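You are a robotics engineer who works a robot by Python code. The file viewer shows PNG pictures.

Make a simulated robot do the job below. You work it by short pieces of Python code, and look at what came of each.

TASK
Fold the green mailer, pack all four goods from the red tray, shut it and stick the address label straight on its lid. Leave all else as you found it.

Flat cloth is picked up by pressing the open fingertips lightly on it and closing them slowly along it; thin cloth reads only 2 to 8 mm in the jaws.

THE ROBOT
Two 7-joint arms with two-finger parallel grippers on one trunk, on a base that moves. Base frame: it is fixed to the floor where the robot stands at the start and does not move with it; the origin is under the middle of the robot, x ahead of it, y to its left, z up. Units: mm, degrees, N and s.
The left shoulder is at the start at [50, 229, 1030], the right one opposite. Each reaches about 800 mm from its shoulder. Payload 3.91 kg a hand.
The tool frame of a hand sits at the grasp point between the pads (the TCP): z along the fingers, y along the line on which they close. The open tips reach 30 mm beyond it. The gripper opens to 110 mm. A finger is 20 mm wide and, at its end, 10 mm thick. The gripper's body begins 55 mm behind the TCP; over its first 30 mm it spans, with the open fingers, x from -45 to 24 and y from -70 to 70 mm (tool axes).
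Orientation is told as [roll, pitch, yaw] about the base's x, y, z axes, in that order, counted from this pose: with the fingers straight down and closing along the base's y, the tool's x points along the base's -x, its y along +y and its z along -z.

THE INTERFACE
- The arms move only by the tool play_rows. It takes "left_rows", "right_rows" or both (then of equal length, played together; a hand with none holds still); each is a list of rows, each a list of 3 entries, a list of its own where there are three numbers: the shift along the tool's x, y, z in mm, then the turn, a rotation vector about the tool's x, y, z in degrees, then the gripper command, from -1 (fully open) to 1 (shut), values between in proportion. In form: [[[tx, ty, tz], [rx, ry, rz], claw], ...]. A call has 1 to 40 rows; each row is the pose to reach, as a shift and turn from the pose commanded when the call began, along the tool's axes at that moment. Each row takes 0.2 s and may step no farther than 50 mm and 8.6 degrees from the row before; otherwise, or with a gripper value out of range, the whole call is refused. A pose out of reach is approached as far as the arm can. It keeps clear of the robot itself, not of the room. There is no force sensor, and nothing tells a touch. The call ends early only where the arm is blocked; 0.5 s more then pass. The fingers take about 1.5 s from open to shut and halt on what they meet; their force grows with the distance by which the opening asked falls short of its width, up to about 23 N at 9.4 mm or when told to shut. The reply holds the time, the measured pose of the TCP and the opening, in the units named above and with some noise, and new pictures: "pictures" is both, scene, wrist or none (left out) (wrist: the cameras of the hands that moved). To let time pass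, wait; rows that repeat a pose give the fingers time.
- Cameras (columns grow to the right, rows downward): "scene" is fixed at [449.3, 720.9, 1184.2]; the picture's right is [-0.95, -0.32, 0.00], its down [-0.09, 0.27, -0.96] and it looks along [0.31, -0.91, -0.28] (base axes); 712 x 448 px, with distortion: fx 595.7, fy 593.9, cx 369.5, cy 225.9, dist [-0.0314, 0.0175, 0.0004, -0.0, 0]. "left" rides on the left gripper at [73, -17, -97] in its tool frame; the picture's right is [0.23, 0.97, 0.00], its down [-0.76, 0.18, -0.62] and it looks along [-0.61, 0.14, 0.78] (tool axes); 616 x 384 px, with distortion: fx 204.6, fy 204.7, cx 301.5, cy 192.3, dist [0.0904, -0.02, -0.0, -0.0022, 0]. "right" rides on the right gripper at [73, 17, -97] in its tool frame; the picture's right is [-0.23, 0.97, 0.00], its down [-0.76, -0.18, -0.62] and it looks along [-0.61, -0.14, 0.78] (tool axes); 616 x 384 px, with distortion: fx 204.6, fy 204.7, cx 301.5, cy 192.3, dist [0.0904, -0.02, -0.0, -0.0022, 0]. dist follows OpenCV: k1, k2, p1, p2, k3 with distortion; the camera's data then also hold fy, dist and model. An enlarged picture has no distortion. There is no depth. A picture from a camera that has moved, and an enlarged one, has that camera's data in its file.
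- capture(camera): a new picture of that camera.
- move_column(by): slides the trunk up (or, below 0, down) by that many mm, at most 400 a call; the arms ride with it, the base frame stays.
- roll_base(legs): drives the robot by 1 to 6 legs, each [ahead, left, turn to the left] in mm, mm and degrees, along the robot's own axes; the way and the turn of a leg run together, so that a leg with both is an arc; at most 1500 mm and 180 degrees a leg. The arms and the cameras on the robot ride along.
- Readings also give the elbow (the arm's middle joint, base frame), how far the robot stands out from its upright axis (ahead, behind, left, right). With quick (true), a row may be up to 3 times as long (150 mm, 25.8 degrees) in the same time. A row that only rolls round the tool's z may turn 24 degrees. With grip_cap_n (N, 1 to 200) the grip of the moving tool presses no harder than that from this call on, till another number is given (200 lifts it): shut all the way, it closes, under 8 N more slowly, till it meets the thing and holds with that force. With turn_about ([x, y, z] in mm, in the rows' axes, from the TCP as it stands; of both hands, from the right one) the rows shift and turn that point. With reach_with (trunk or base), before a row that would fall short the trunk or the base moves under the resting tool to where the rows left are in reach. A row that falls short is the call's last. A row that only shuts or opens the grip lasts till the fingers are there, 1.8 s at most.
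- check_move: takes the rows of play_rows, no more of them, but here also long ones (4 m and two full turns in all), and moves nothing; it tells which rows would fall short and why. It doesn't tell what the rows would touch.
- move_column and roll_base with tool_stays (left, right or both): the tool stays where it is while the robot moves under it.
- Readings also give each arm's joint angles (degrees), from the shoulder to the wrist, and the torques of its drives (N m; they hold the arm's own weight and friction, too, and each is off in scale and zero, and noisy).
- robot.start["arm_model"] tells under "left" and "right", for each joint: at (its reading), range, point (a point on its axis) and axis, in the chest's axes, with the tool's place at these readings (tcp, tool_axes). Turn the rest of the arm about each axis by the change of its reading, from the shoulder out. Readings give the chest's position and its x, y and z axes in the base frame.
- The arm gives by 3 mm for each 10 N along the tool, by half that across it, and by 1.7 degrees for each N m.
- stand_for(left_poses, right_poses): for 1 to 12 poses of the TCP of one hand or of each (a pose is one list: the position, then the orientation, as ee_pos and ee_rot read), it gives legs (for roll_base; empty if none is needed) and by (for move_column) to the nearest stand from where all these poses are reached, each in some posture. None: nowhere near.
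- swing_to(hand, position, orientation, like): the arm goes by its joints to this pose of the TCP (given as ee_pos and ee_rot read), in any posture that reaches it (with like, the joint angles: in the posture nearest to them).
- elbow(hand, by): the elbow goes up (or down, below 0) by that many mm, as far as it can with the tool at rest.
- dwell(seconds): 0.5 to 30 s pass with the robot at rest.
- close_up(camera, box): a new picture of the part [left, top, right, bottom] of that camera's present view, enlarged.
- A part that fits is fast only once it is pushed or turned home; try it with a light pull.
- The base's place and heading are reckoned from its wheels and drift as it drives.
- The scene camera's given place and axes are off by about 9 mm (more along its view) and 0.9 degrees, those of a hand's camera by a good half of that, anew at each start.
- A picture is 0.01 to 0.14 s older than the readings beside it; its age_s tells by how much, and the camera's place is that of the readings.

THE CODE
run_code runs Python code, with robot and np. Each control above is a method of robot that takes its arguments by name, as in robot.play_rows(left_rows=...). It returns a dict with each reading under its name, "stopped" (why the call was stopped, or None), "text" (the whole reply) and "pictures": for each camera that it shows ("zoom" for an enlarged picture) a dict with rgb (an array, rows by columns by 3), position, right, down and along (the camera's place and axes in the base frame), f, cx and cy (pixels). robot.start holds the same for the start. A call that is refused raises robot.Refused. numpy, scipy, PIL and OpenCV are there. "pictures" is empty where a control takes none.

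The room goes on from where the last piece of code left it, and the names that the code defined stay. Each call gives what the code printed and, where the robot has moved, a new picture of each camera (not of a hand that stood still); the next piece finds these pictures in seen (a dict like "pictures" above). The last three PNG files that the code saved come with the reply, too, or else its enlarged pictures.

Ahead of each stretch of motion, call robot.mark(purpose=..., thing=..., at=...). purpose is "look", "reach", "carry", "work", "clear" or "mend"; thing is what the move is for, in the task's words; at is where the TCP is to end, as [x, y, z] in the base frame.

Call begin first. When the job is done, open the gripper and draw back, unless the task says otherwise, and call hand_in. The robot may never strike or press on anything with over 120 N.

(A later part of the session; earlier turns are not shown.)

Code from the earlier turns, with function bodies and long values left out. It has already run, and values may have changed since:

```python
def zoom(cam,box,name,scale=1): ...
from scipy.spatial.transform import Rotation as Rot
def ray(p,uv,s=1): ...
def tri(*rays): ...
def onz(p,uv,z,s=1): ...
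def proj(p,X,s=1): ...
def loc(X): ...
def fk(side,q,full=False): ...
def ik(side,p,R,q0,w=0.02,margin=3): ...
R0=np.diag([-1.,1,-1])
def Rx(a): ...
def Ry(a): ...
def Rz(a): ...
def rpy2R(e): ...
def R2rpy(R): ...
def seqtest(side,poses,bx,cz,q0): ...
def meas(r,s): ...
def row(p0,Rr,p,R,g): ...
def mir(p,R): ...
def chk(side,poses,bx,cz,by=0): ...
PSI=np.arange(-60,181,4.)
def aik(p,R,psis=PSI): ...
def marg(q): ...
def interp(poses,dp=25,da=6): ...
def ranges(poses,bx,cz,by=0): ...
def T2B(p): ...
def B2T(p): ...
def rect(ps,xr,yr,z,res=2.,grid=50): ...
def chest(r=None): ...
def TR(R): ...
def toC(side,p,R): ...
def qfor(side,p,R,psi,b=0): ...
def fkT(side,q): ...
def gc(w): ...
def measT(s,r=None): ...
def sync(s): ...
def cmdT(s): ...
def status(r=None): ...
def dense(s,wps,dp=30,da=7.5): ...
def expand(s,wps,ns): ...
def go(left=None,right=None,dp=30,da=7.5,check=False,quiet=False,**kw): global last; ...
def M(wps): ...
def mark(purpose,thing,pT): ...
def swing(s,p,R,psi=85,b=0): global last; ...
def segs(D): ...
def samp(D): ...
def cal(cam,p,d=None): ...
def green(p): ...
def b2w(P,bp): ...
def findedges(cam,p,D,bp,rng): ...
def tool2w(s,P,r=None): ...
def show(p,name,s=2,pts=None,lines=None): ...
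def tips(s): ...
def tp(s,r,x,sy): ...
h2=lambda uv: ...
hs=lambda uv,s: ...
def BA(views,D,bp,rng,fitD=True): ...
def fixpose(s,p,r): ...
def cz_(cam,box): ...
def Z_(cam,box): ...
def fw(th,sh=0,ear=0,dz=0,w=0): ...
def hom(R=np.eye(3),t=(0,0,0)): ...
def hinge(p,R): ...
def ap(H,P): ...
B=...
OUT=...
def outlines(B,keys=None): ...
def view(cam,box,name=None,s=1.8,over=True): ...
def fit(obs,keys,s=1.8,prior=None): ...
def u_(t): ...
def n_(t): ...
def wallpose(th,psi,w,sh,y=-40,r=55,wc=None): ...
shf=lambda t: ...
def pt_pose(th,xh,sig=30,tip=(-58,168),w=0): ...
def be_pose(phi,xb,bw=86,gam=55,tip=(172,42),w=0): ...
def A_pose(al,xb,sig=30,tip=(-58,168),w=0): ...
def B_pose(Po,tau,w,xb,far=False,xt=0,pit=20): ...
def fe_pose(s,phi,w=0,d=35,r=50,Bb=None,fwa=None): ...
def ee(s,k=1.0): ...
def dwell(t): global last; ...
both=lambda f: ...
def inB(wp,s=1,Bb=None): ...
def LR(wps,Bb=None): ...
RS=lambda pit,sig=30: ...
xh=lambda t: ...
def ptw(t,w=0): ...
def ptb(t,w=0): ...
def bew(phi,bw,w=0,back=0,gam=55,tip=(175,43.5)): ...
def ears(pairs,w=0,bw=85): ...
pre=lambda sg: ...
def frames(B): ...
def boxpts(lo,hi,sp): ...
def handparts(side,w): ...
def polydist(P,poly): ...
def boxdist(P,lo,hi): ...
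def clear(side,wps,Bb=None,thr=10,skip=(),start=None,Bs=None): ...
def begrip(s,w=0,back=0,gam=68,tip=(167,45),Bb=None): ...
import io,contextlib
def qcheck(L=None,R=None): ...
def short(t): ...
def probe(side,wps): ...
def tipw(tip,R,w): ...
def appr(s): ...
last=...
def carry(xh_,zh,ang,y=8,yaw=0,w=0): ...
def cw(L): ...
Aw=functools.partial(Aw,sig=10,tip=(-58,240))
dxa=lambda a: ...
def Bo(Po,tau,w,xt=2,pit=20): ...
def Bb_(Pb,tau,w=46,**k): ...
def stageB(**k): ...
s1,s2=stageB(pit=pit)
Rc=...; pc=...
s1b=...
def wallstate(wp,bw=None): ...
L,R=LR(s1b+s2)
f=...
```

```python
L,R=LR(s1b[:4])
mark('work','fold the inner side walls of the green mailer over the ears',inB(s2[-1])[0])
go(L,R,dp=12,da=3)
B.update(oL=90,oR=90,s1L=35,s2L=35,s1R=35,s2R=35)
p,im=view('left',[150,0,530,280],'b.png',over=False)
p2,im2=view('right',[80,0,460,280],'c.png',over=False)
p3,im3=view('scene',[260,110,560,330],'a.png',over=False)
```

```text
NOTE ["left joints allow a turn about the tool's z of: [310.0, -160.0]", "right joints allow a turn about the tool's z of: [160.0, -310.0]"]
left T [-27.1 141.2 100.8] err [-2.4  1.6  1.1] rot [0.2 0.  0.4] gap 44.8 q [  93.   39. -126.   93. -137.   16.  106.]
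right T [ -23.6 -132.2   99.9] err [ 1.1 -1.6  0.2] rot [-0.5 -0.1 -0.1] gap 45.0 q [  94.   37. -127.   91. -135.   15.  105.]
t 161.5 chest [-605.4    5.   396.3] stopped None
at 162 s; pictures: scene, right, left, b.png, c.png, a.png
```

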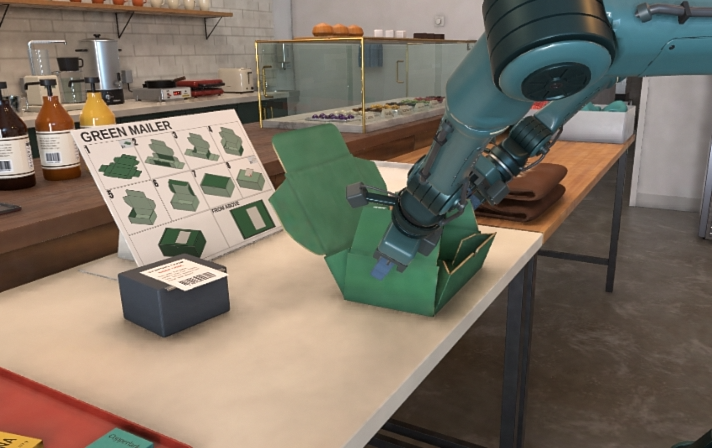

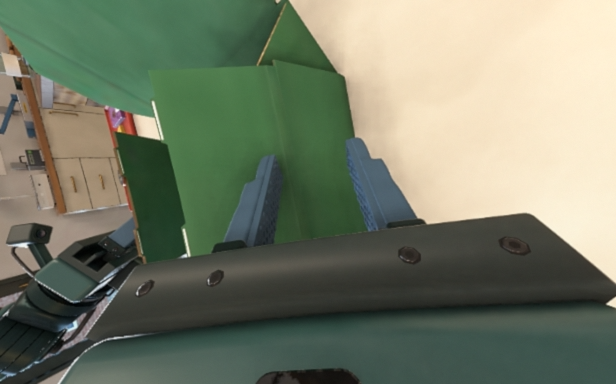

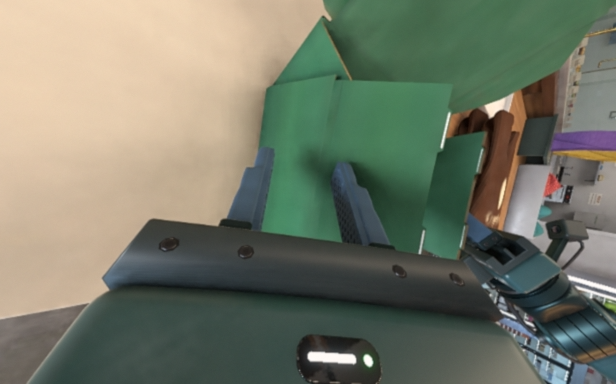

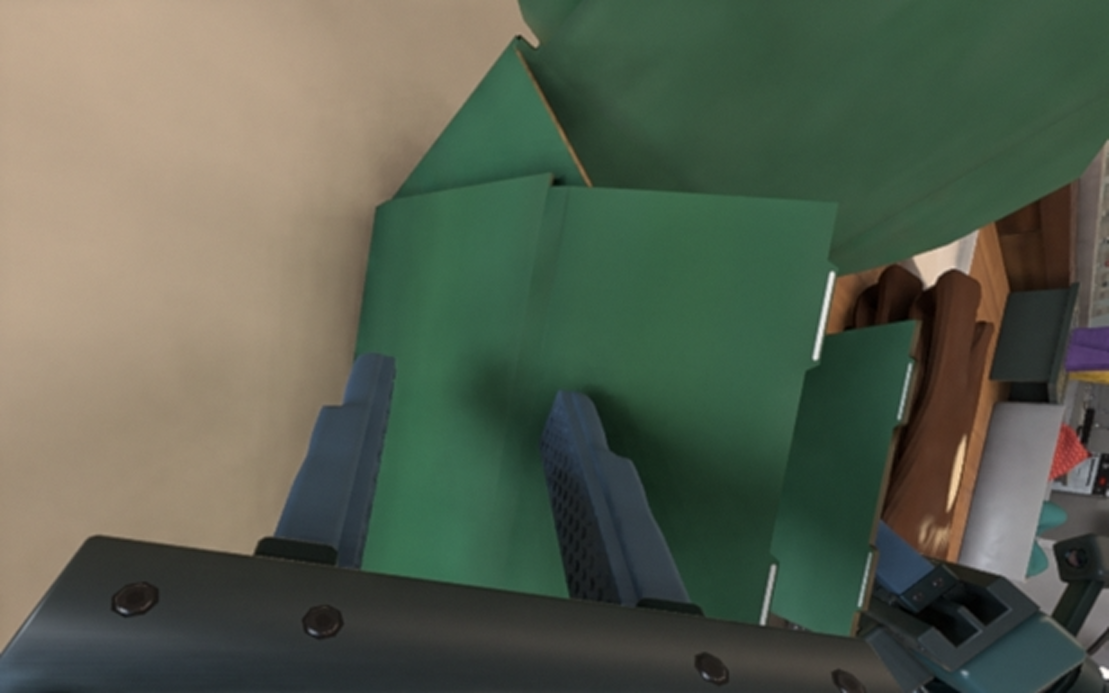

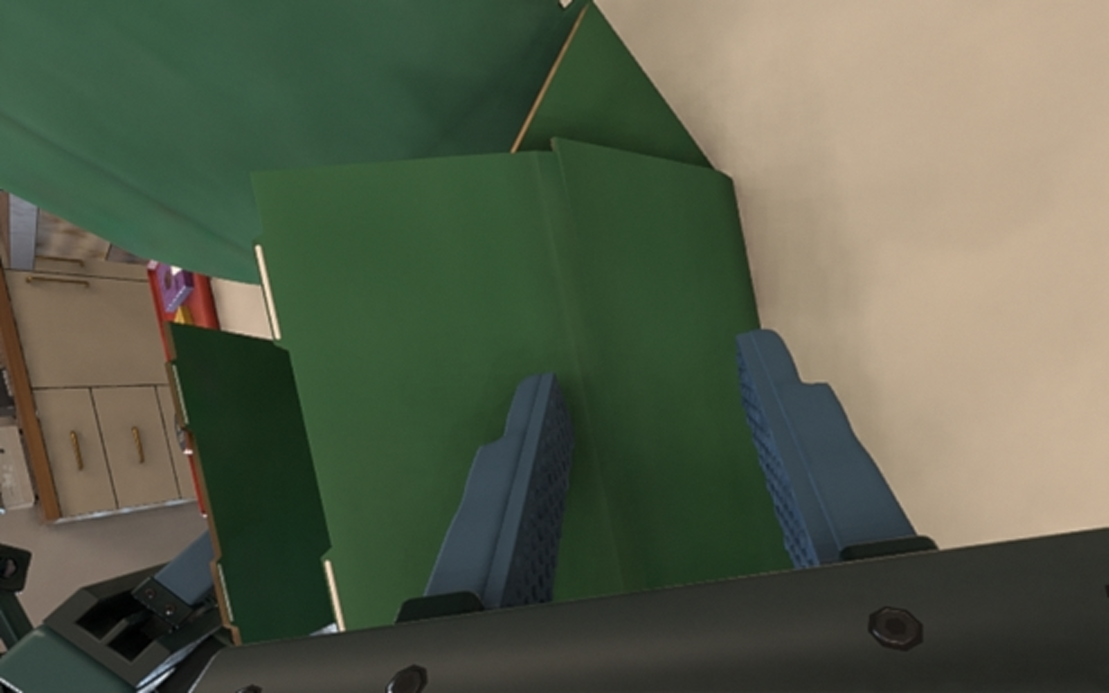

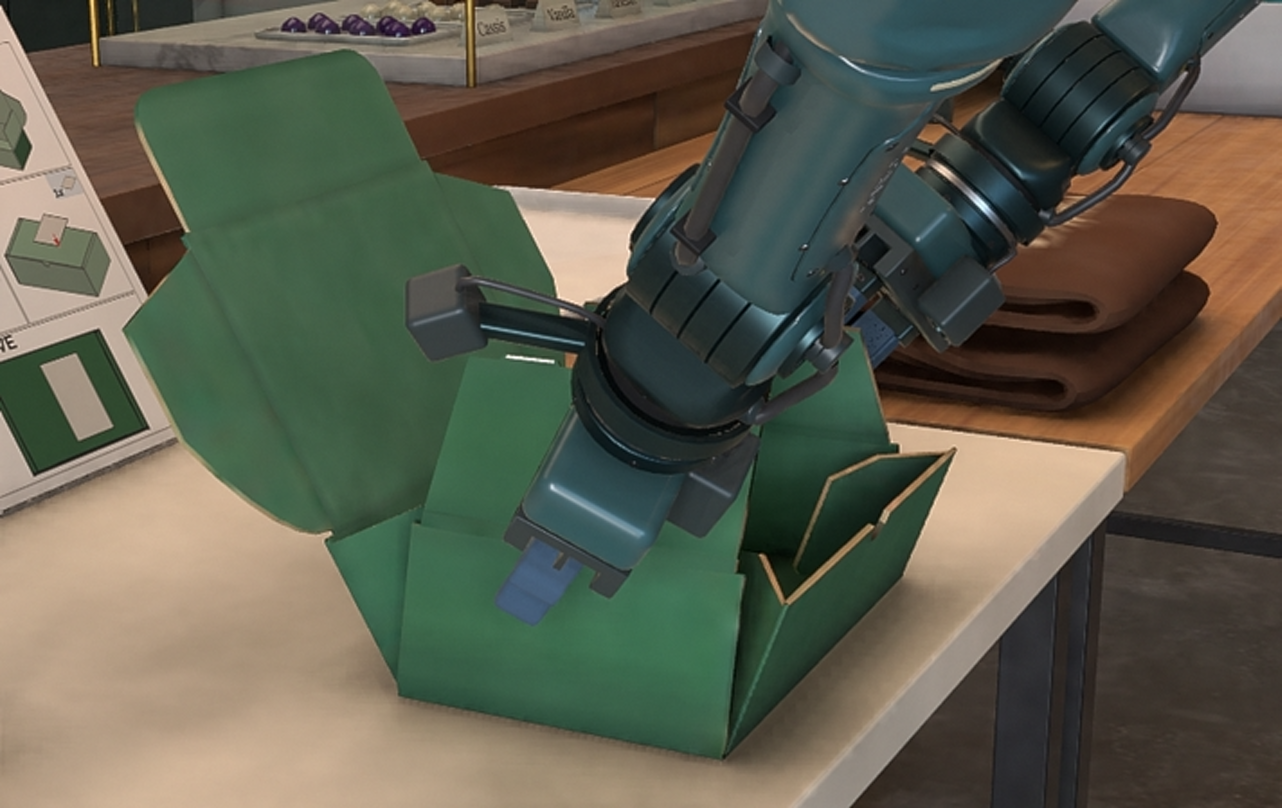

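```python
B0=dict(B)
obs=[(p,'oL',(78,195,0),(553,173)),(p,'oL',(78,120,0),(376,207)),(p,'s2L',(70.9,275.5,0),(837,203)),(p,'s2R',(70.9,-275.5,3),(915,321)),(p,'s2R',(-70.9,-275.5,3),(853,635)),
 (p2,'oR',(78,-195,0),(552,138)),(p2,'oR',(78,-120,0),(733,179)),(p2,'s2R',(70.9,-275.5,0),(251,172)),(p2,'s2L',(70.9,275.5,3),(172,323)),(p2,'s2L',(-70.9,275.5,3),(240,643)),
 (p3,'oL',(78,120,0),(399,695)),(p3,'oL',(-78,120,0),(726,757)),(p3,'oL',(78,195,0),(412,522)),(p3,'oL',(-78,195,0),(741,574)),(p3,'s2L',(70.9,275.5,0),(467,359)),(p3,'oR',(-78,-195,1.5),(897,446)),
 (p3,'fw',(-149.8,117,1.5),(786,601)),(p3,'fw',(-149.8,-117,1.5),(953,450)),(p3,'bw',(151.5,117,1.5),(328,540)),(p3,'lid',(300,109.5,1.5),(186,234)),(p3,'wR',(271.3,-175.5,1.5),(510,191)),(p3,'wL',(271.3,175.5,1.5),(126,329)),
 (p3,'feR',(-145.9,-164.5,1.5),(869,459)),(p3,'feR',(-132.9,-189.8,1.5),(829,480)),(p,'bw',(151.5,117,1.5),(518,40))]
fit(obs,['x','y','yaw','oL','oR','s1L','s1R','s2L','s2R','fw','bw','lid','feR'])
show(p3,'a.png',1.8,lines=outlines(B));show(p,'b.png',1.8,lines=outlines(B));
print(last['left_joint torques'],last['right_joint torques'])
```

```text
{'x': -8.8, 'y': 3.3, 'yaw': 1.5, 'oL': 104.4, 'oR': 104.8, 's1L': -45.3, 's1R': -33.8, 's2L': 65.9, 's2R': 53.0, 'fw': 70.8, 'bw': 60.4, 'lid': 0.3, 'feR': 147.2} res mm [-0.7  0.3  1.7 -2.5 -2.6 -1.3  0.6  0.2 -4.   4.9  0.8 -0.7 -0.4 -3.4 -0.8 -3.3 -1.9 -1.2  3.4 10.3 -1.9 -1.2 -1.2  0.5 -0.1  1.2  0.9  1.6 -0.8  0.5 -0.7  1.4 -1.2
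  2.2 -1.5  1.1 -0.5 -0.2  0.6  1.  -0.8 -0.   0.1 -1.3  2.7 -0.5 -1.9  0.4  1.4 -0.1]
[13.93, -3.35, 6.94, 1.82, -0.06, -1.48, -0.05] [18.39, -2.68, 6.2, 0.93, -0.17, -0.86, 0.05]
at 162 s; pictures: a.png, b.png
```

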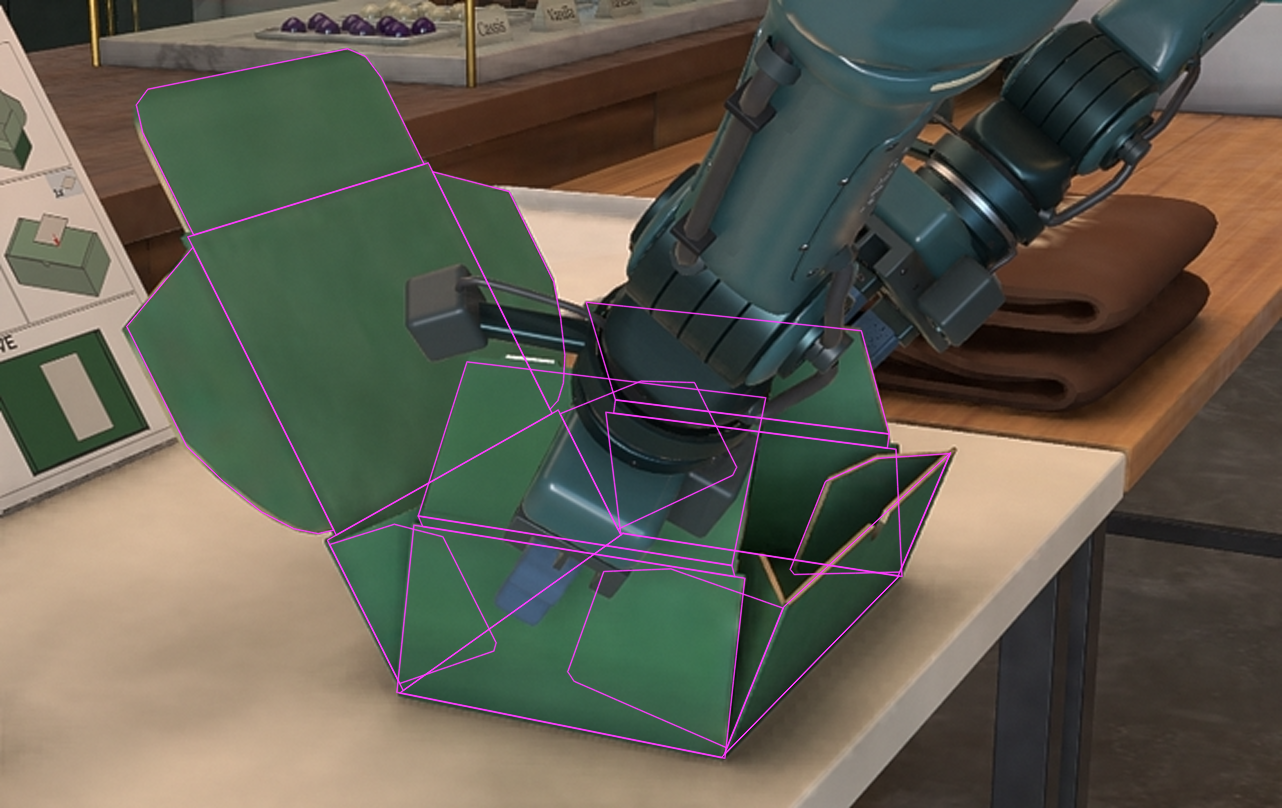

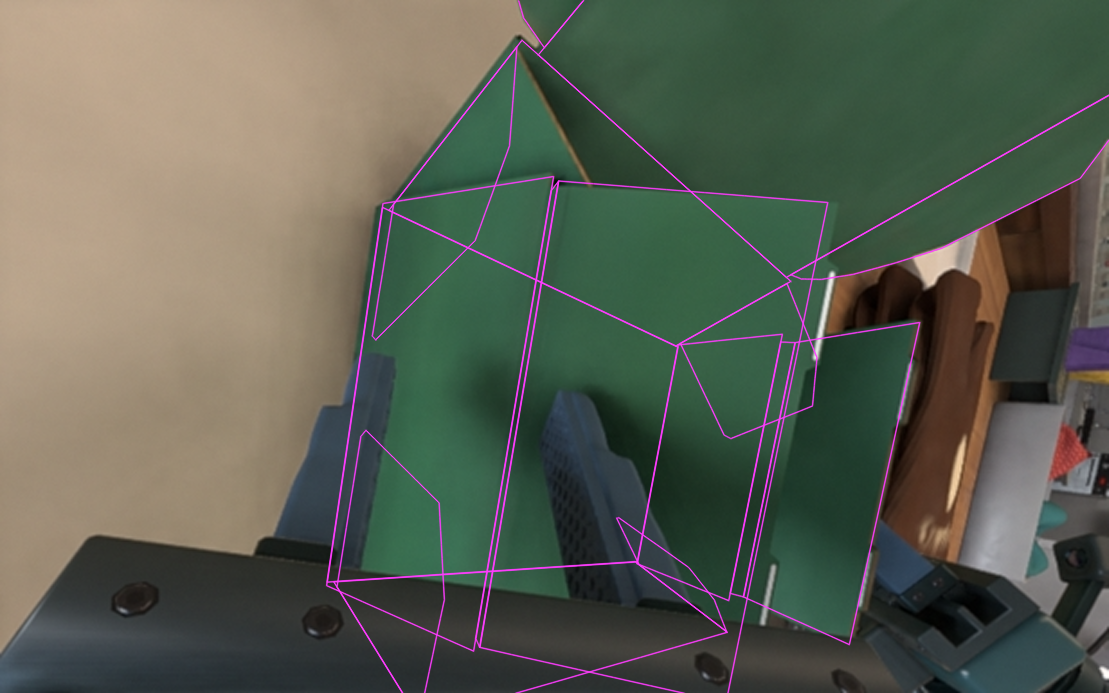

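```python
B.update(s1L=10,s2L=10,s1R=10,s2R=10,feL=140,beL=112,beR=112,yaw=0.8)
def wallB(al,be,**k):
    Bb=dict(B);Bb.update(oL=al,oR=al,s1L=be/2,s2L=be/2,s1R=be/2,s2R=be/2,**k);return Bb
def Cw(al,be,d,tau,w,pit,xt=2,gap=0):
    """inner finger tip touches the inner wall's outer face d from the crease; box frame, left side. w=None: outer pad just holds outer wall"""
    Bb=wallB(al,be,x=0,y=0,yaw=0);F=frames(Bb)['s2L'];n=-F[:3,2]
    R=Rx(-tau)@Ry(-pit)@Rz(180)@R0;e=Rx(-tau)@np.array([0,1,0.])
    tipc=np.array([(a,b,c) for a,c in((-7,30),(7,30),(-10,27),(10,27)) for b in(0,10)])
    P=np.array([R[:,0]*a+R[:,2]*c-e*b for a,b,c in tipc])     # rel. to point on inner pad plane at TCP depth
    k=np.argmin(P@n);c=ap(F,(0,202+d,0))+gap*n;q=c-P[k];q[0]=xt-30*R[0,2]
    if w is None:
        Fo=frames(Bb)['oL'];no=-Fo[:3,2];Po=np.array([R[:,0]*a+R[:,2]*c_ for a,b,c_ in tipc])+q
        w=-((Po-ap(Fo,(0,150,0)))@no).min()/(e@no)+0.5
    return (q+e*w/2,R,float(w))
st=[(92,14,26,33,46,34),(83,10,45,33,52,32),(83,12,62,33,60,30),(86,25,63,33,66,28),(86,45,63,32,68,27),(86,70,62,30,70,26),(87,94,58,27,None,24)]
st2=[(90,115,54,19,None,22),(90,135,52,10,None,20),(90,153,50,3,None,20),(90,166,50,0,None,20)]
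c1=[Cw(*a) for a in st];c2=[Cw(*a) for a in st2]
for a,w in zip(st+st2,c1+c2):
    e=Rx(-a[3])@np.array([0,1,0.]);t=w[0]+30*w[1][:,2]
    print(a[:3],'TCP',w[0].round(1),'w %.1f'%w[2],'in',(t-e*w[2]/2).round(0),'out',(t+e*w[2]/2).round(0),end=' ')
    clear('left',[inB(w)],Bs=[wallB(a[0],a[1],bw=63 if a[1]<80 else 88,fw=78 if a[1]<80 else 88,feL=90,feR=90,beL=90,beR=90)],thr=14,skip=[('f+','s2L'),('f+','s1L')])
L,R=LR(c1+c2)
with contextlib.redirect_stdout(io.StringIO()) as f: t=go(L,R,dp=12,da=3,check=True)
print(f.getvalue()[:900])
```

```text
(92, 14, 26) TCP [-14.8 153.9 114.9] w 46.0 in [  2. 121. 107.] out [  2. 160.  82.] left clear: {}
(83, 10, 45) TCP [-13.9 174.6 132.8] w 52.0 in [  2. 139. 126.] out [  2. 183.  97.] left clear: {}
(83, 12, 62) TCP [-13.  175.  147.8] w 60.0 in [  2. 136. 142.] out [  2. 186. 110.] left clear: {}
(86, 25, 63) TCP [-12.1 155.3 144.1] w 66.0 in [  2. 113. 140.] out [  2. 169. 104.] left clear: {}
(86, 45, 63) TCP [-11.6 136.  133.5] w 68.0 in [  2.  93. 129.] out [  2. 151.  93.] left clear: {}
(86, 70, 62) TCP [-11.2 110.9 117.4] w 70.0 in [  2.  67. 112.] out [  2. 128.  77.] left clear: {('f-', 'feL'): (12.2, 1.0), ('f-', 'oL'): (0.0, 1.0), ('f-', 's1L'): (1.3, 1.0), ('f-', 's2L'): (8.0, 1.0)}
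(87, 94, 58) TCP [-10.2 106.5  92.7] w 71.2 in [ 2. 62. 84.] out [  2. 126.  52.] left clear: {('f-', 'beL'): (7.9, 1.0), ('f-', 'feL'): (5.4, 1.0), ('f-', 'oL'): (0.0, 1.0), ('f-', 's1L'): (12.2, 1.0)}
(90, 115, 54) TCP [ -9.2 103.2  77.7] w 60.8 in [ 2. 65. 61.] out [  2. 123.  41.] left clear: {('f-', 'beL'): (4.7, 1.0), ('f-', 'feL'): (3.1, 1.0), ('f-', 'oL'): (0.1, 1.0), ('f-', 's1L'): (13.7, 1.0)}
(90, 135, 52) TCP [ -8.3 104.2  69.5] w 47.0 in [ 2. 76. 46.] out [  2. 122.  38.] left clear: {('f-', 'beL'): (4.1, 1.0), ('f-', 'feL'): (3.3, 1.0), ('f-', 'oL'): (0.3, 1.0), ('f-', 's1L'): (8.8, 1.0)}
(90, 153, 50) TCP [ -8.3 107.2  63.9] w 32.9 in [ 2. 89. 37.] out [  2. 122.  35.] left clear: {('f-', 'beL'): (3.7, 1.0), ('f-', 'feL'): (3.4, 1.0), ('f-', 'oL'): (0.4, 1.0), ('f-', 's1L'): (4.0, 1.0), ('f-', 's2L'): (9.8, 1.0)}
(90, 166, 50) TCP [ -8.3 110.8  59.8] w 22.5 in [  2. 100.  32.] out [  2. 122.  32.] left clear: {('f-', 'beL'): (3.5, 1.0), ('f-', 'feL'): (3.5, 1.0), ('f-', 'oL'): (0.5, 1.0), ('f-', 's1L'): (1.8, 1.0), ('f-', 's2L'): (7.5, 1.0)}
check 29 every row is in reach
at 162 s; pictures: scene
```

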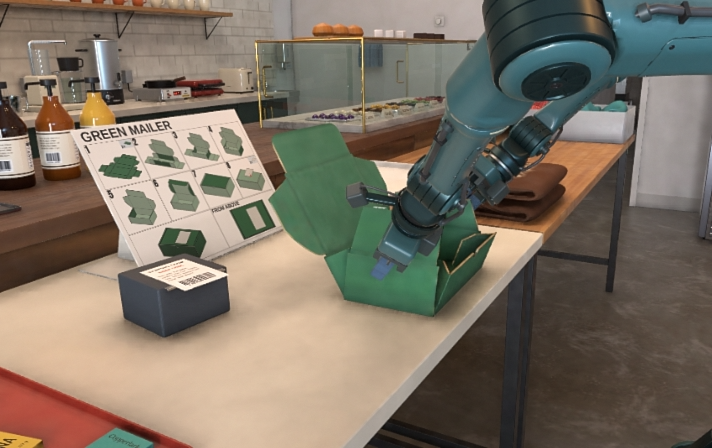

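```python
st=[(92,14,26,33,46,34),(83,10,45,33,60,32),(83,12,62,33,70,30),(86,25,63,33,80,28),(86,45,63,33,80,27),(86,70,61,32,80,26),(87,94,57,27,None,24)]
c1=[Cw(*a) for a in st]
L,R=LR(c1[:5])
mark('mend','inner side walls of the green mailer: push nearer the free edge',L[-1][0])
go(L,R,dp=14,da=3)
B.update(oL=87,oR=87,s1L=22,s2L=22,s1R=22,s2R=22,fw=78,bw=63,feL=90,feR=90,beL=90,beR=90)
p,im=view('left',[100,0,560,290],'b.png')
p2,im2=view('right',[50,0,510,290],'c.png')
p3,im3=view('scene',[260,110,560,330],'a.png')
```

```text
NOTE ["left joints allow a turn about the tool's z of: [230.0, -160.0]", "right joints allow a turn about the tool's z of: [170.0, -220.0]"]
left T [-23.3 145.9 128. ] err [-0.9  1.8 -1.4] rot [ 0.1 -0.1  0.3] gap 79.3 q [  98.   39. -126.   90.  -86.   18.   60.]
right T [ -16.6 -138.3  129.6] err [ 1.8 -0.4  0.2] rot [-0.4  0.1 -0.2] gap 78.7 q [  92.   40. -117.   86.  -83.   23.   50.]
t 164.6 chest [-604.9    5.8  400.2] stopped None
at 165 s; pictures: scene, right, left, b.png, c.png, a.png
```

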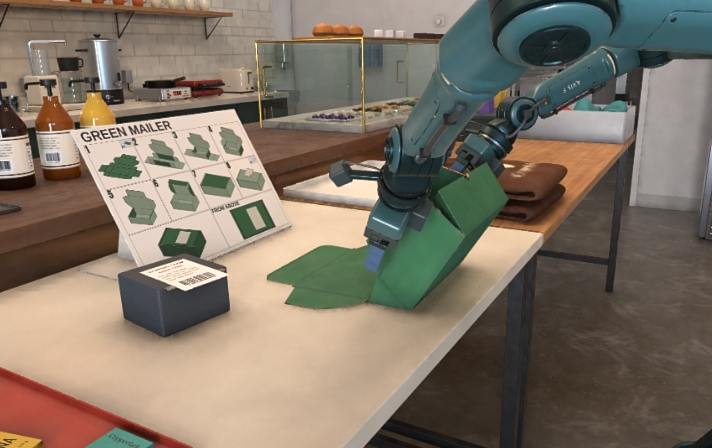

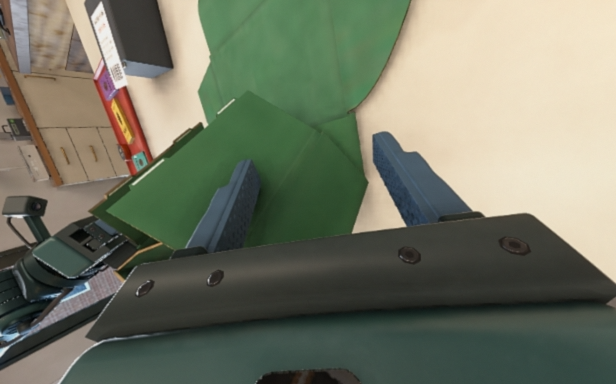

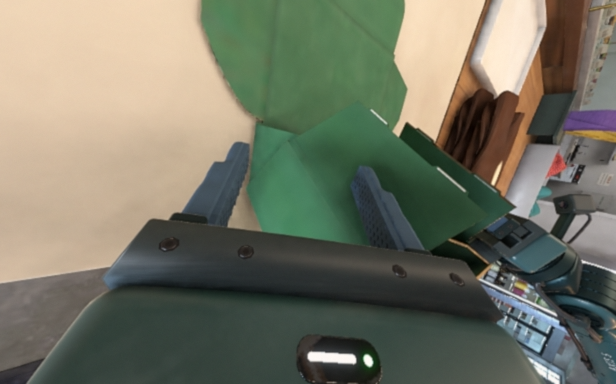

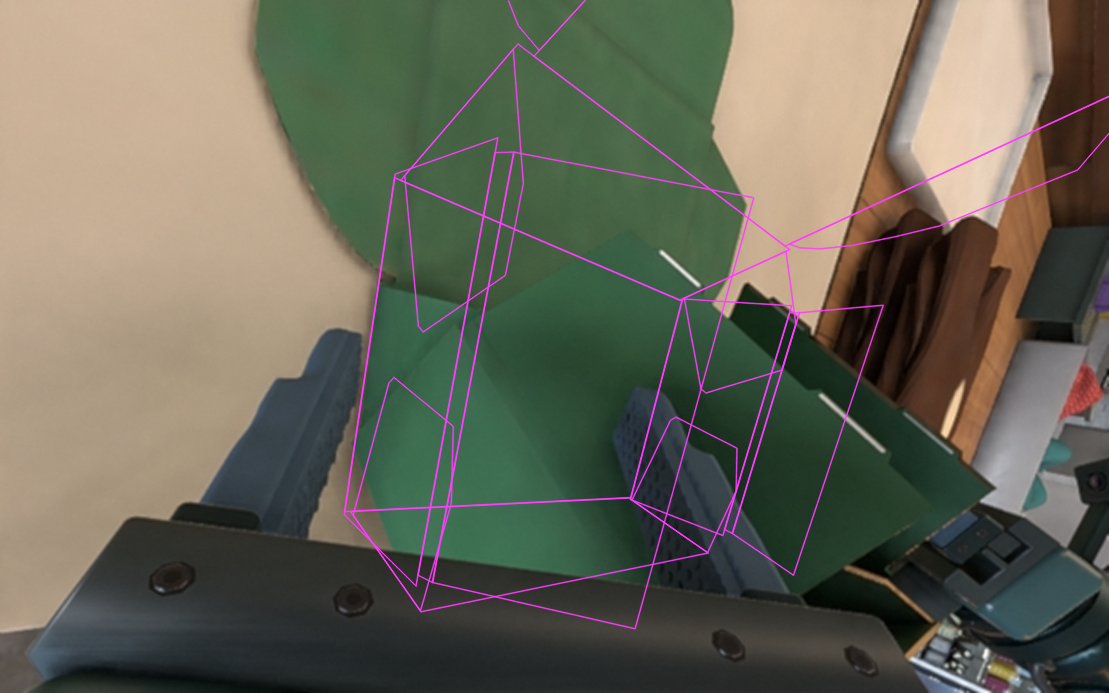

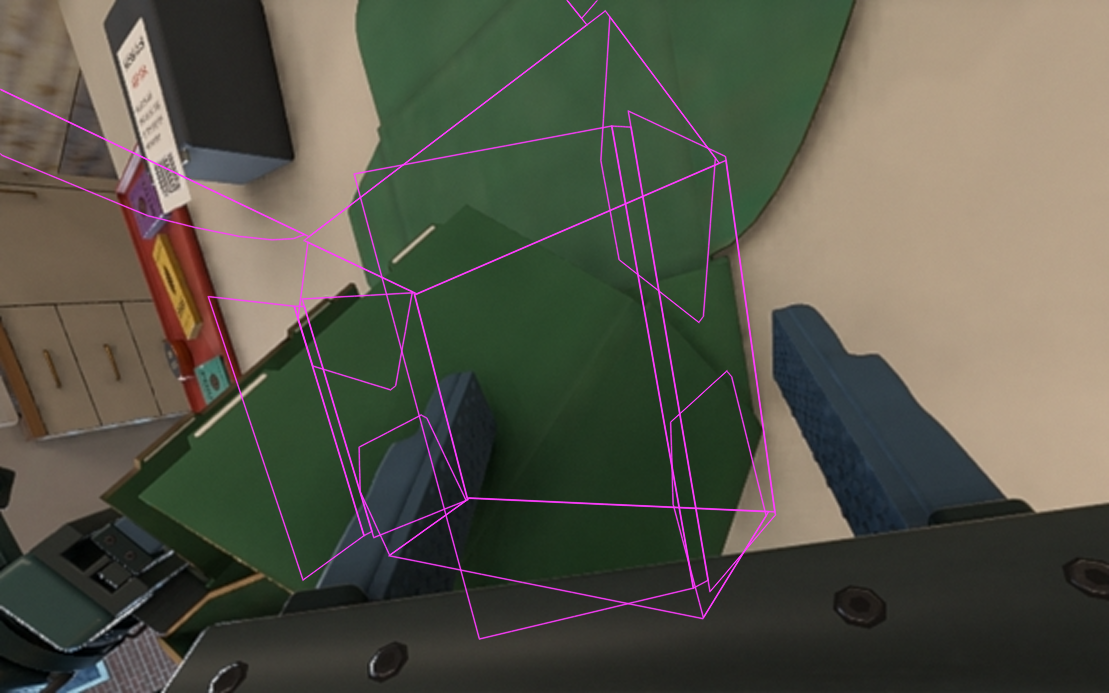

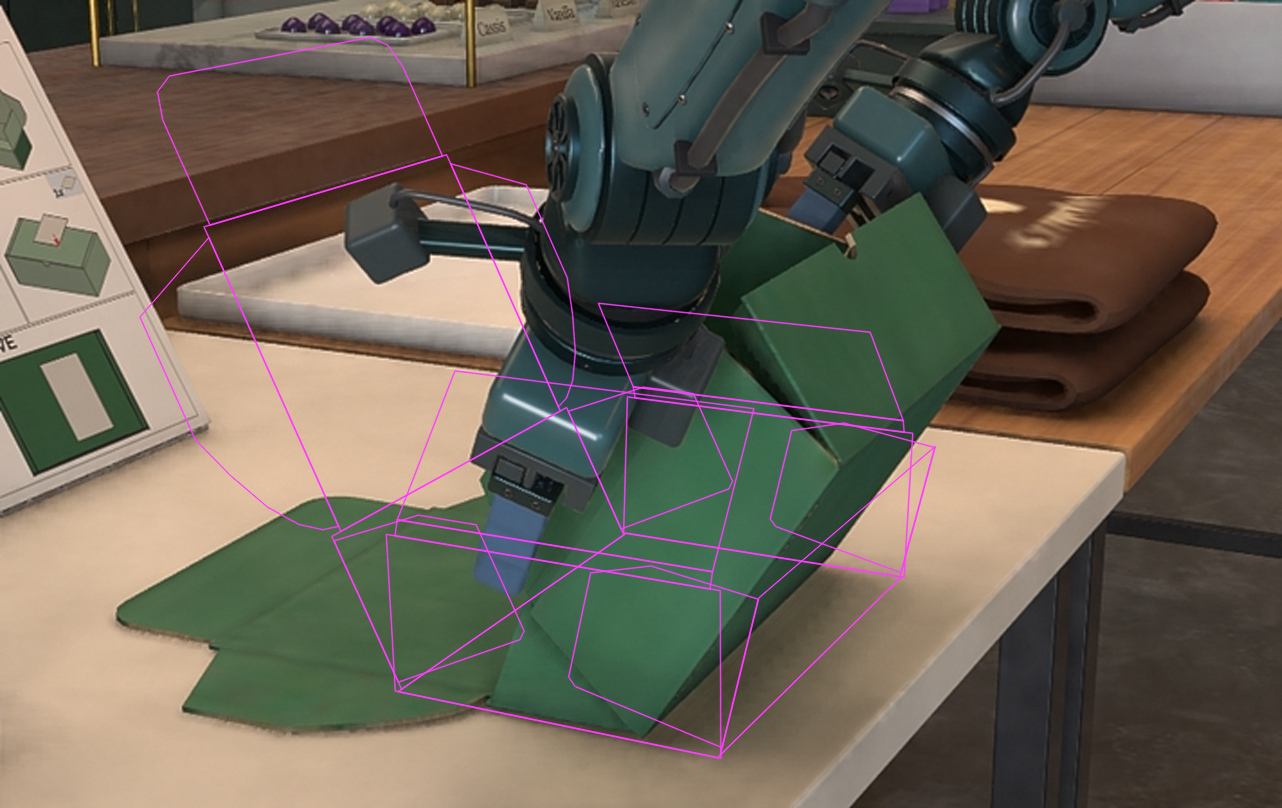

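```python
B.update(pitch=60,x=-125,oL=100,oR=100,s1L=12,s2L=12,s1R=12,s2R=12,bw=60,lid=0,fw=72)
obs=[(p,'s2L',(70.9,275.5,0),(628,231)),(p,'s2L',(-70.9,275.5,0),(927,512)),(p,'oL',(78,195,0),(456,326)),(p,'s2R',(70.9,-275.5,1.5),(747,284)),(p,'s2R',(-70.9,-275.5,1.5),(992,489)),(p,'bw',(151.5,117,1.5),(383,287)),(p,'wR',(271.3,-175.5,1.5),(746,205)),
 (p2,'s2R',(70.9,-275.5,0),(468,205)),(p2,'s2R',(-70.9,-275.5,0),(139,497)),(p2,'oR',(78,-195,0),(649,308)),(p2,'oR',(78,-120,0),(762,432)),(p2,'s2L',(70.9,275.5,1.5),(354,286)),(p2,'s2L',(-70.9,275.5,1.5),(103,496)),(p2,'bw',(151.5,-117,1.5),(729,257)),(p2,'wL',(271.3,175.5,1.5),(349,211)),
 (p3,'oL',(78,120,0),(641,737)),(p3,'oL',(-78,120,0),(837,463)),(p3,'oL',(78,195,0),(531,617)),(p3,'floor',(-76.5,-120,0),(999,327)),(p3,'fw',(-149.8,117,1.5),(745,299)),(p3,'fw',(-149.8,-117,1.5),(919,194)),(p3,'bw',(151.5,117,1.5),(489,703)),(p3,'lid',(300,109.5,1.5),(212,646)),(p3,'wL',(271.3,175.5,1.5),(184,709)),(p3,'s2R',(-70.9,-275.5,1.5),(760,209))]
B['s1L']=B['s1R']=8
fit(obs,['x','y','z','yaw','pitch','oL','oR','s2L','s2R','fw','bw','lid'])
show(p3,'a.png',1.8,lines=outlines(B));show(p,'b.png',1.8,lines=outlines(B));show(p2,'c.png',1.8,lines=outlines(B))
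F=frames(B)
for s_,sg,k in(('left',1,'s2L'),('right',-1,'s2R')):
    pc,Rc=measT(s_);e=Rc[:,1]*(1 if Rc[1,1]*sg>0 else -1);t=pc+30*Rc[:,2]-50*e
    print(s_,'tip T',t,'in floor',ap(np.linalg.inv(F['floor']),t),'in wall',ap(np.linalg.inv(F[k]),t))
```

```text
{'x': -125.3, 'y': -1.1, 'z': 2.0, 'yaw': 2.1, 'pitch': 57.7, 'oL': 104.2, 'oR': 104.4, 's2L': 19.6, 's2R': 17.4, 'fw': 65.7, 'bw': 57.3, 'lid': -0.3} res mm [  1.6   0.8   4.1   0.1  -1.   -0.7  -1.5   1.3   0.    2.3   0.8  -1.5  -1.3   1.9   0.9   1.5   2.    2.    4.5  -1.9   2.4  -2.1   0.5  -0.5  -0.9   4.2   0.2   1.7
  -2.    1.4  -0.5   1.1   1.6   0.3  -1.8  -0.6   1.4   3.    1.4   0.6   0.9   3.2  -0.6   0.4   0.6   0.5  -0.5  -0.3 -18.7  -5.2]
left tip T [ -8.6  89.7 132.7] in floor [ -9.4  86.4 107.3] in wall [ -9.4 230.2  -7. ]
right tip T [ -3.5 -81.7 134. ] in floor [-11.2 -85.  106.9] in wall [ -11.2 -231.    -4.9]
at 165 s; pictures: a.png, b.png, c.png
```

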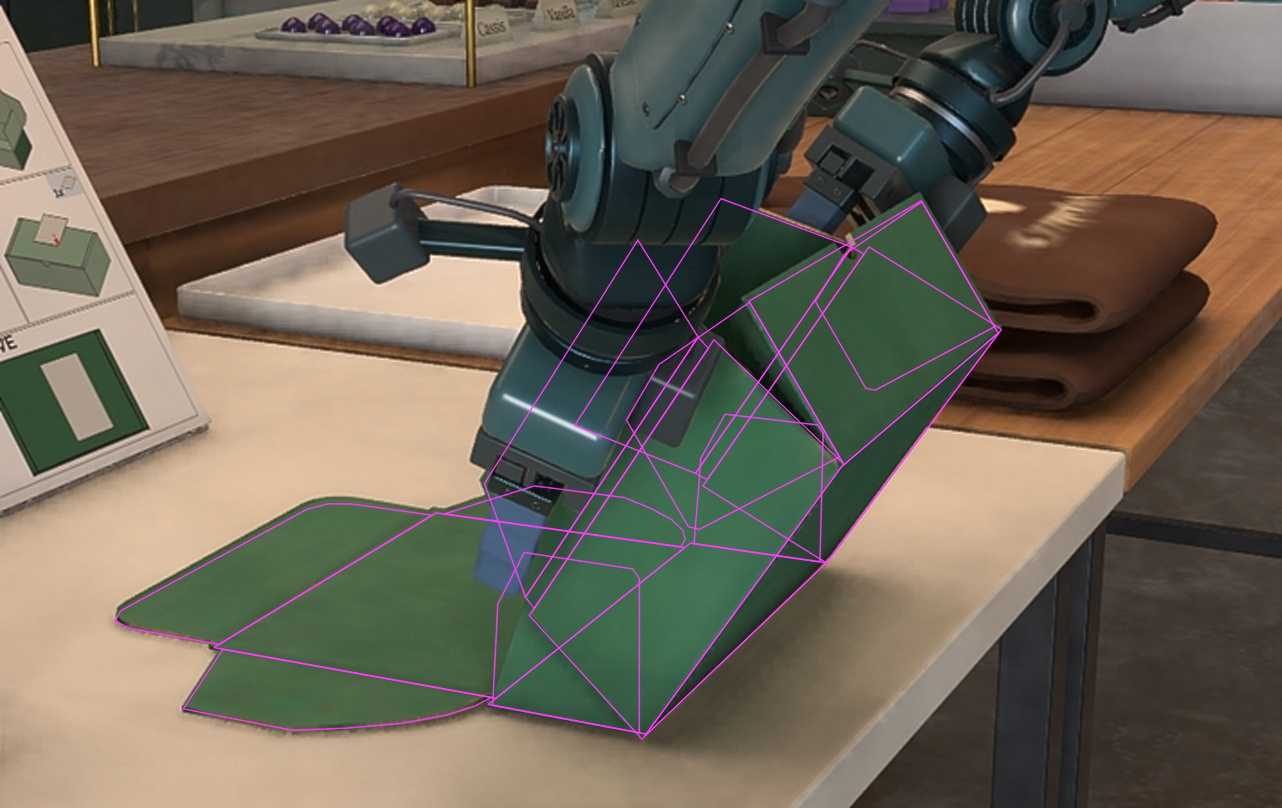

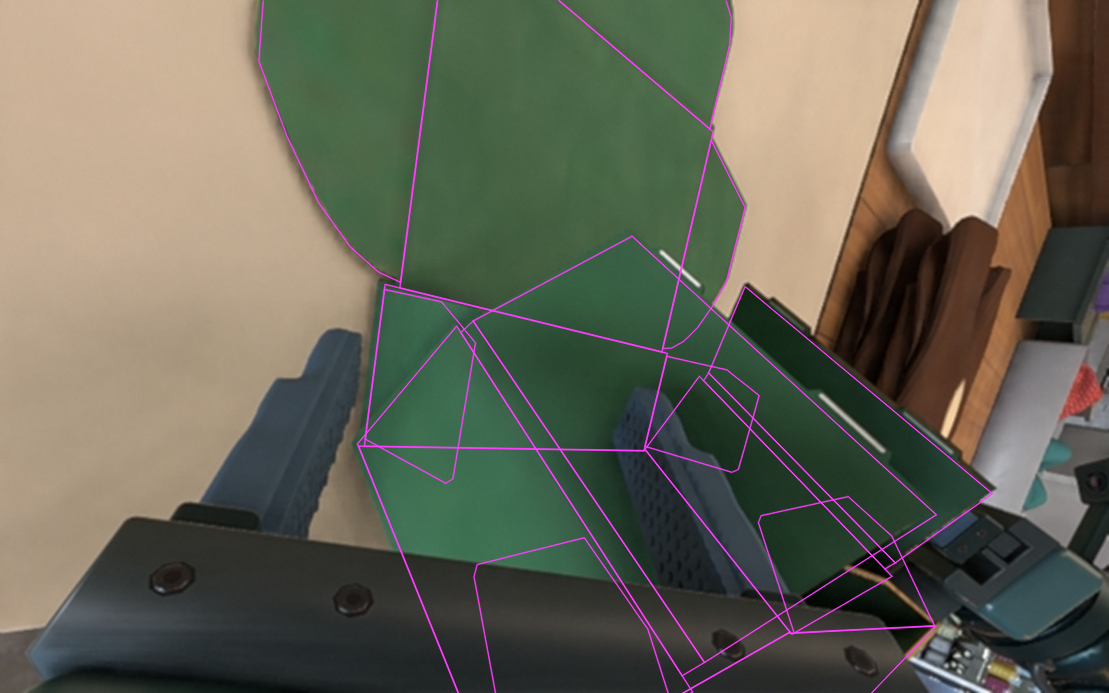

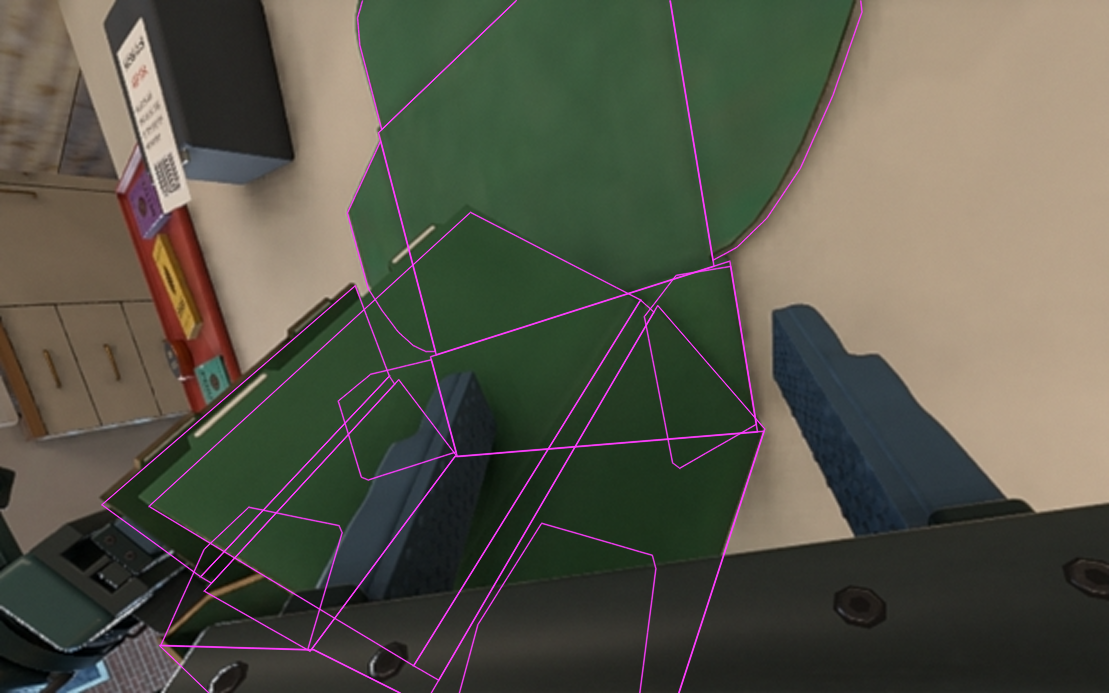

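```python
B.update(z=0,bw=57.7,lid=0,s1L=13,s2L=14,s1R=13,s2R=13,feL=150,feR=150,beL=118,beR=118,fw=67)
def inF(wp,s=1,Bb=None):
    Bb=Bb or B;p,R=np.array(wp[0],float),wp[1]
    if s<0: p,R=mir(p,R)
    F=frames(Bb)['floor'];return (ap(F,p),F[:3,:3]@R)+tuple(wp[2:])
def LF(wps,Bs=None):
    Bs=Bs or [B]*len(wps)
    return [inF(w,1,b) for w,b in zip(wps,Bs)],[inF(w,-1,b) for w,b in zip(wps,Bs)]
relax=dict(fw=78,feL=90,feR=90,beL=76,beR=76)
seq=[(92,22,0),(80,18,0),(68,14,0),(57,12,0),(57,12,18)]
Bs=[wallB(a,b,**relax) for a,b,g in seq]
W={}
for s_,sg,k in(('left',1,'s2L'),('right',-1,'s2R')):
    pc,Rc=cmdT(s_);c0=ap(frames(B)[k],(-10,sg*229,0))
    W[s_]=[(pc+ap(frames(b)[k],(-10-1.2*q[2],sg*229,-q[2]))-c0,Rc,80) for b,q in zip(Bs,seq)]
    for w in W[s_]: print(s_,w[0].round(0))
    clear(s_,W[s_],Bs=Bs,thr=15)
Br=wallB(57,12,**relax)
A=lambda al,be,w=0,back=0,dz=0: Aw(al,be,w=w,back=back,sig=14,tip=(-47,243),dz=dz)
pre=A(57,12,w=44,back=48)
print(inF(pre,1)[0],inF(pre,1)[1].round(2),np.degrees(Rot.from_matrix(inF(pre,1)[1]@cmdT('left')[1].T).magnitude()))
for q in [(57,12),(50,40),(40,70),(30,100),(20,120)]:
    w=A(*q,w=3);print(q,w[0].round(0),inF(w)[0].round(0),end=' ');clear('left',[inF(w)],Bs=[wallB(*q,**relax)],thr=25,skip=[('f+','s2L'),('f-','s2L')])
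```

```text
left [-18. 169. 133.]
left [-18. 194. 133.]
left [-23. 218. 131.]
left [-31. 237. 126.]
left [-49. 253. 141.]
left clear: {('f+', 's2L'): (0.0, 1.0)}
right [ -12. -162.  133.]
right [ -10. -187.  133.]
right [ -14. -211.  131.]
right [ -21. -231.  126.]
right [ -37. -249.  141.]
right clear: {('f-', 's2R'): (0.0, 1.0)}
[-56.5 187.  236.7] [[ 0.9  0.3  0.3]
 [ 0.4 -0.9 -0.1]
 [ 0.3  0.2 -0.9]] 28.361469677376434
(57, 12) [-76. 181. 116.] [-41. 183. 192.] left clear: {}
(50, 40) [-76. 171. 114.] [-42. 173. 190.] left clear: {}
(40, 70) [-76. 163. 102.] [-52. 164. 184.] left clear: {}
(30, 100) [-76. 155.  83.] [-67. 156. 174.] left clear: {('f+', 'fw'): (19.1, 1.0), ('f+', 'feL'): (17.9, 1.0)}
(20, 120) [-76. 155.  65.] [-82. 155. 164.] left clear: {('f+', 'fw'): (16.1, 1.0), ('f+', 'feL'): (15.0, 1.0)}
at 165 s; pictures: none, as the robot has not moved
```

```python
print(qcheck(W['left'],W['right']))
mark('mend','green mailer that tipped backward: let the side walls open',W['left'][-1][0])
go(W['left'],W['right'],dp=15)
B.update(Br)
p,im=view('left',[0,0,616,384],'b.png')
p2,im2=view('right',[0,0,616,384],'c.png')
p3,im3=view('scene',[250,110,560,330],'a.png')
```

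```text
every row is in reach
NOTE ["left joints allow a turn about the tool's z of: [210.0, -170.0]", "right joints allow a turn about the tool's z of: [180.0, -200.0]"]
left T [-50.9 251.  140.6] err [-2.1 -2.4 -0.1] rot [-0.1 -0.   0.2] gap 80.1 q [  94.   58. -118.   94.  -74.   26.   33.]
right T [ -36.5 -247.4  142. ] err [0.4 1.5 1.3] rot [-0.2  0.  -0.2] gap 79.3 q [  88.   57. -108.   88.  -71.   31.   26.]
t 167.5 chest [-604.8    5.8  400.2] stopped None
at 167 s; pictures: scene, right, left, b.png, c.png, a.png
```

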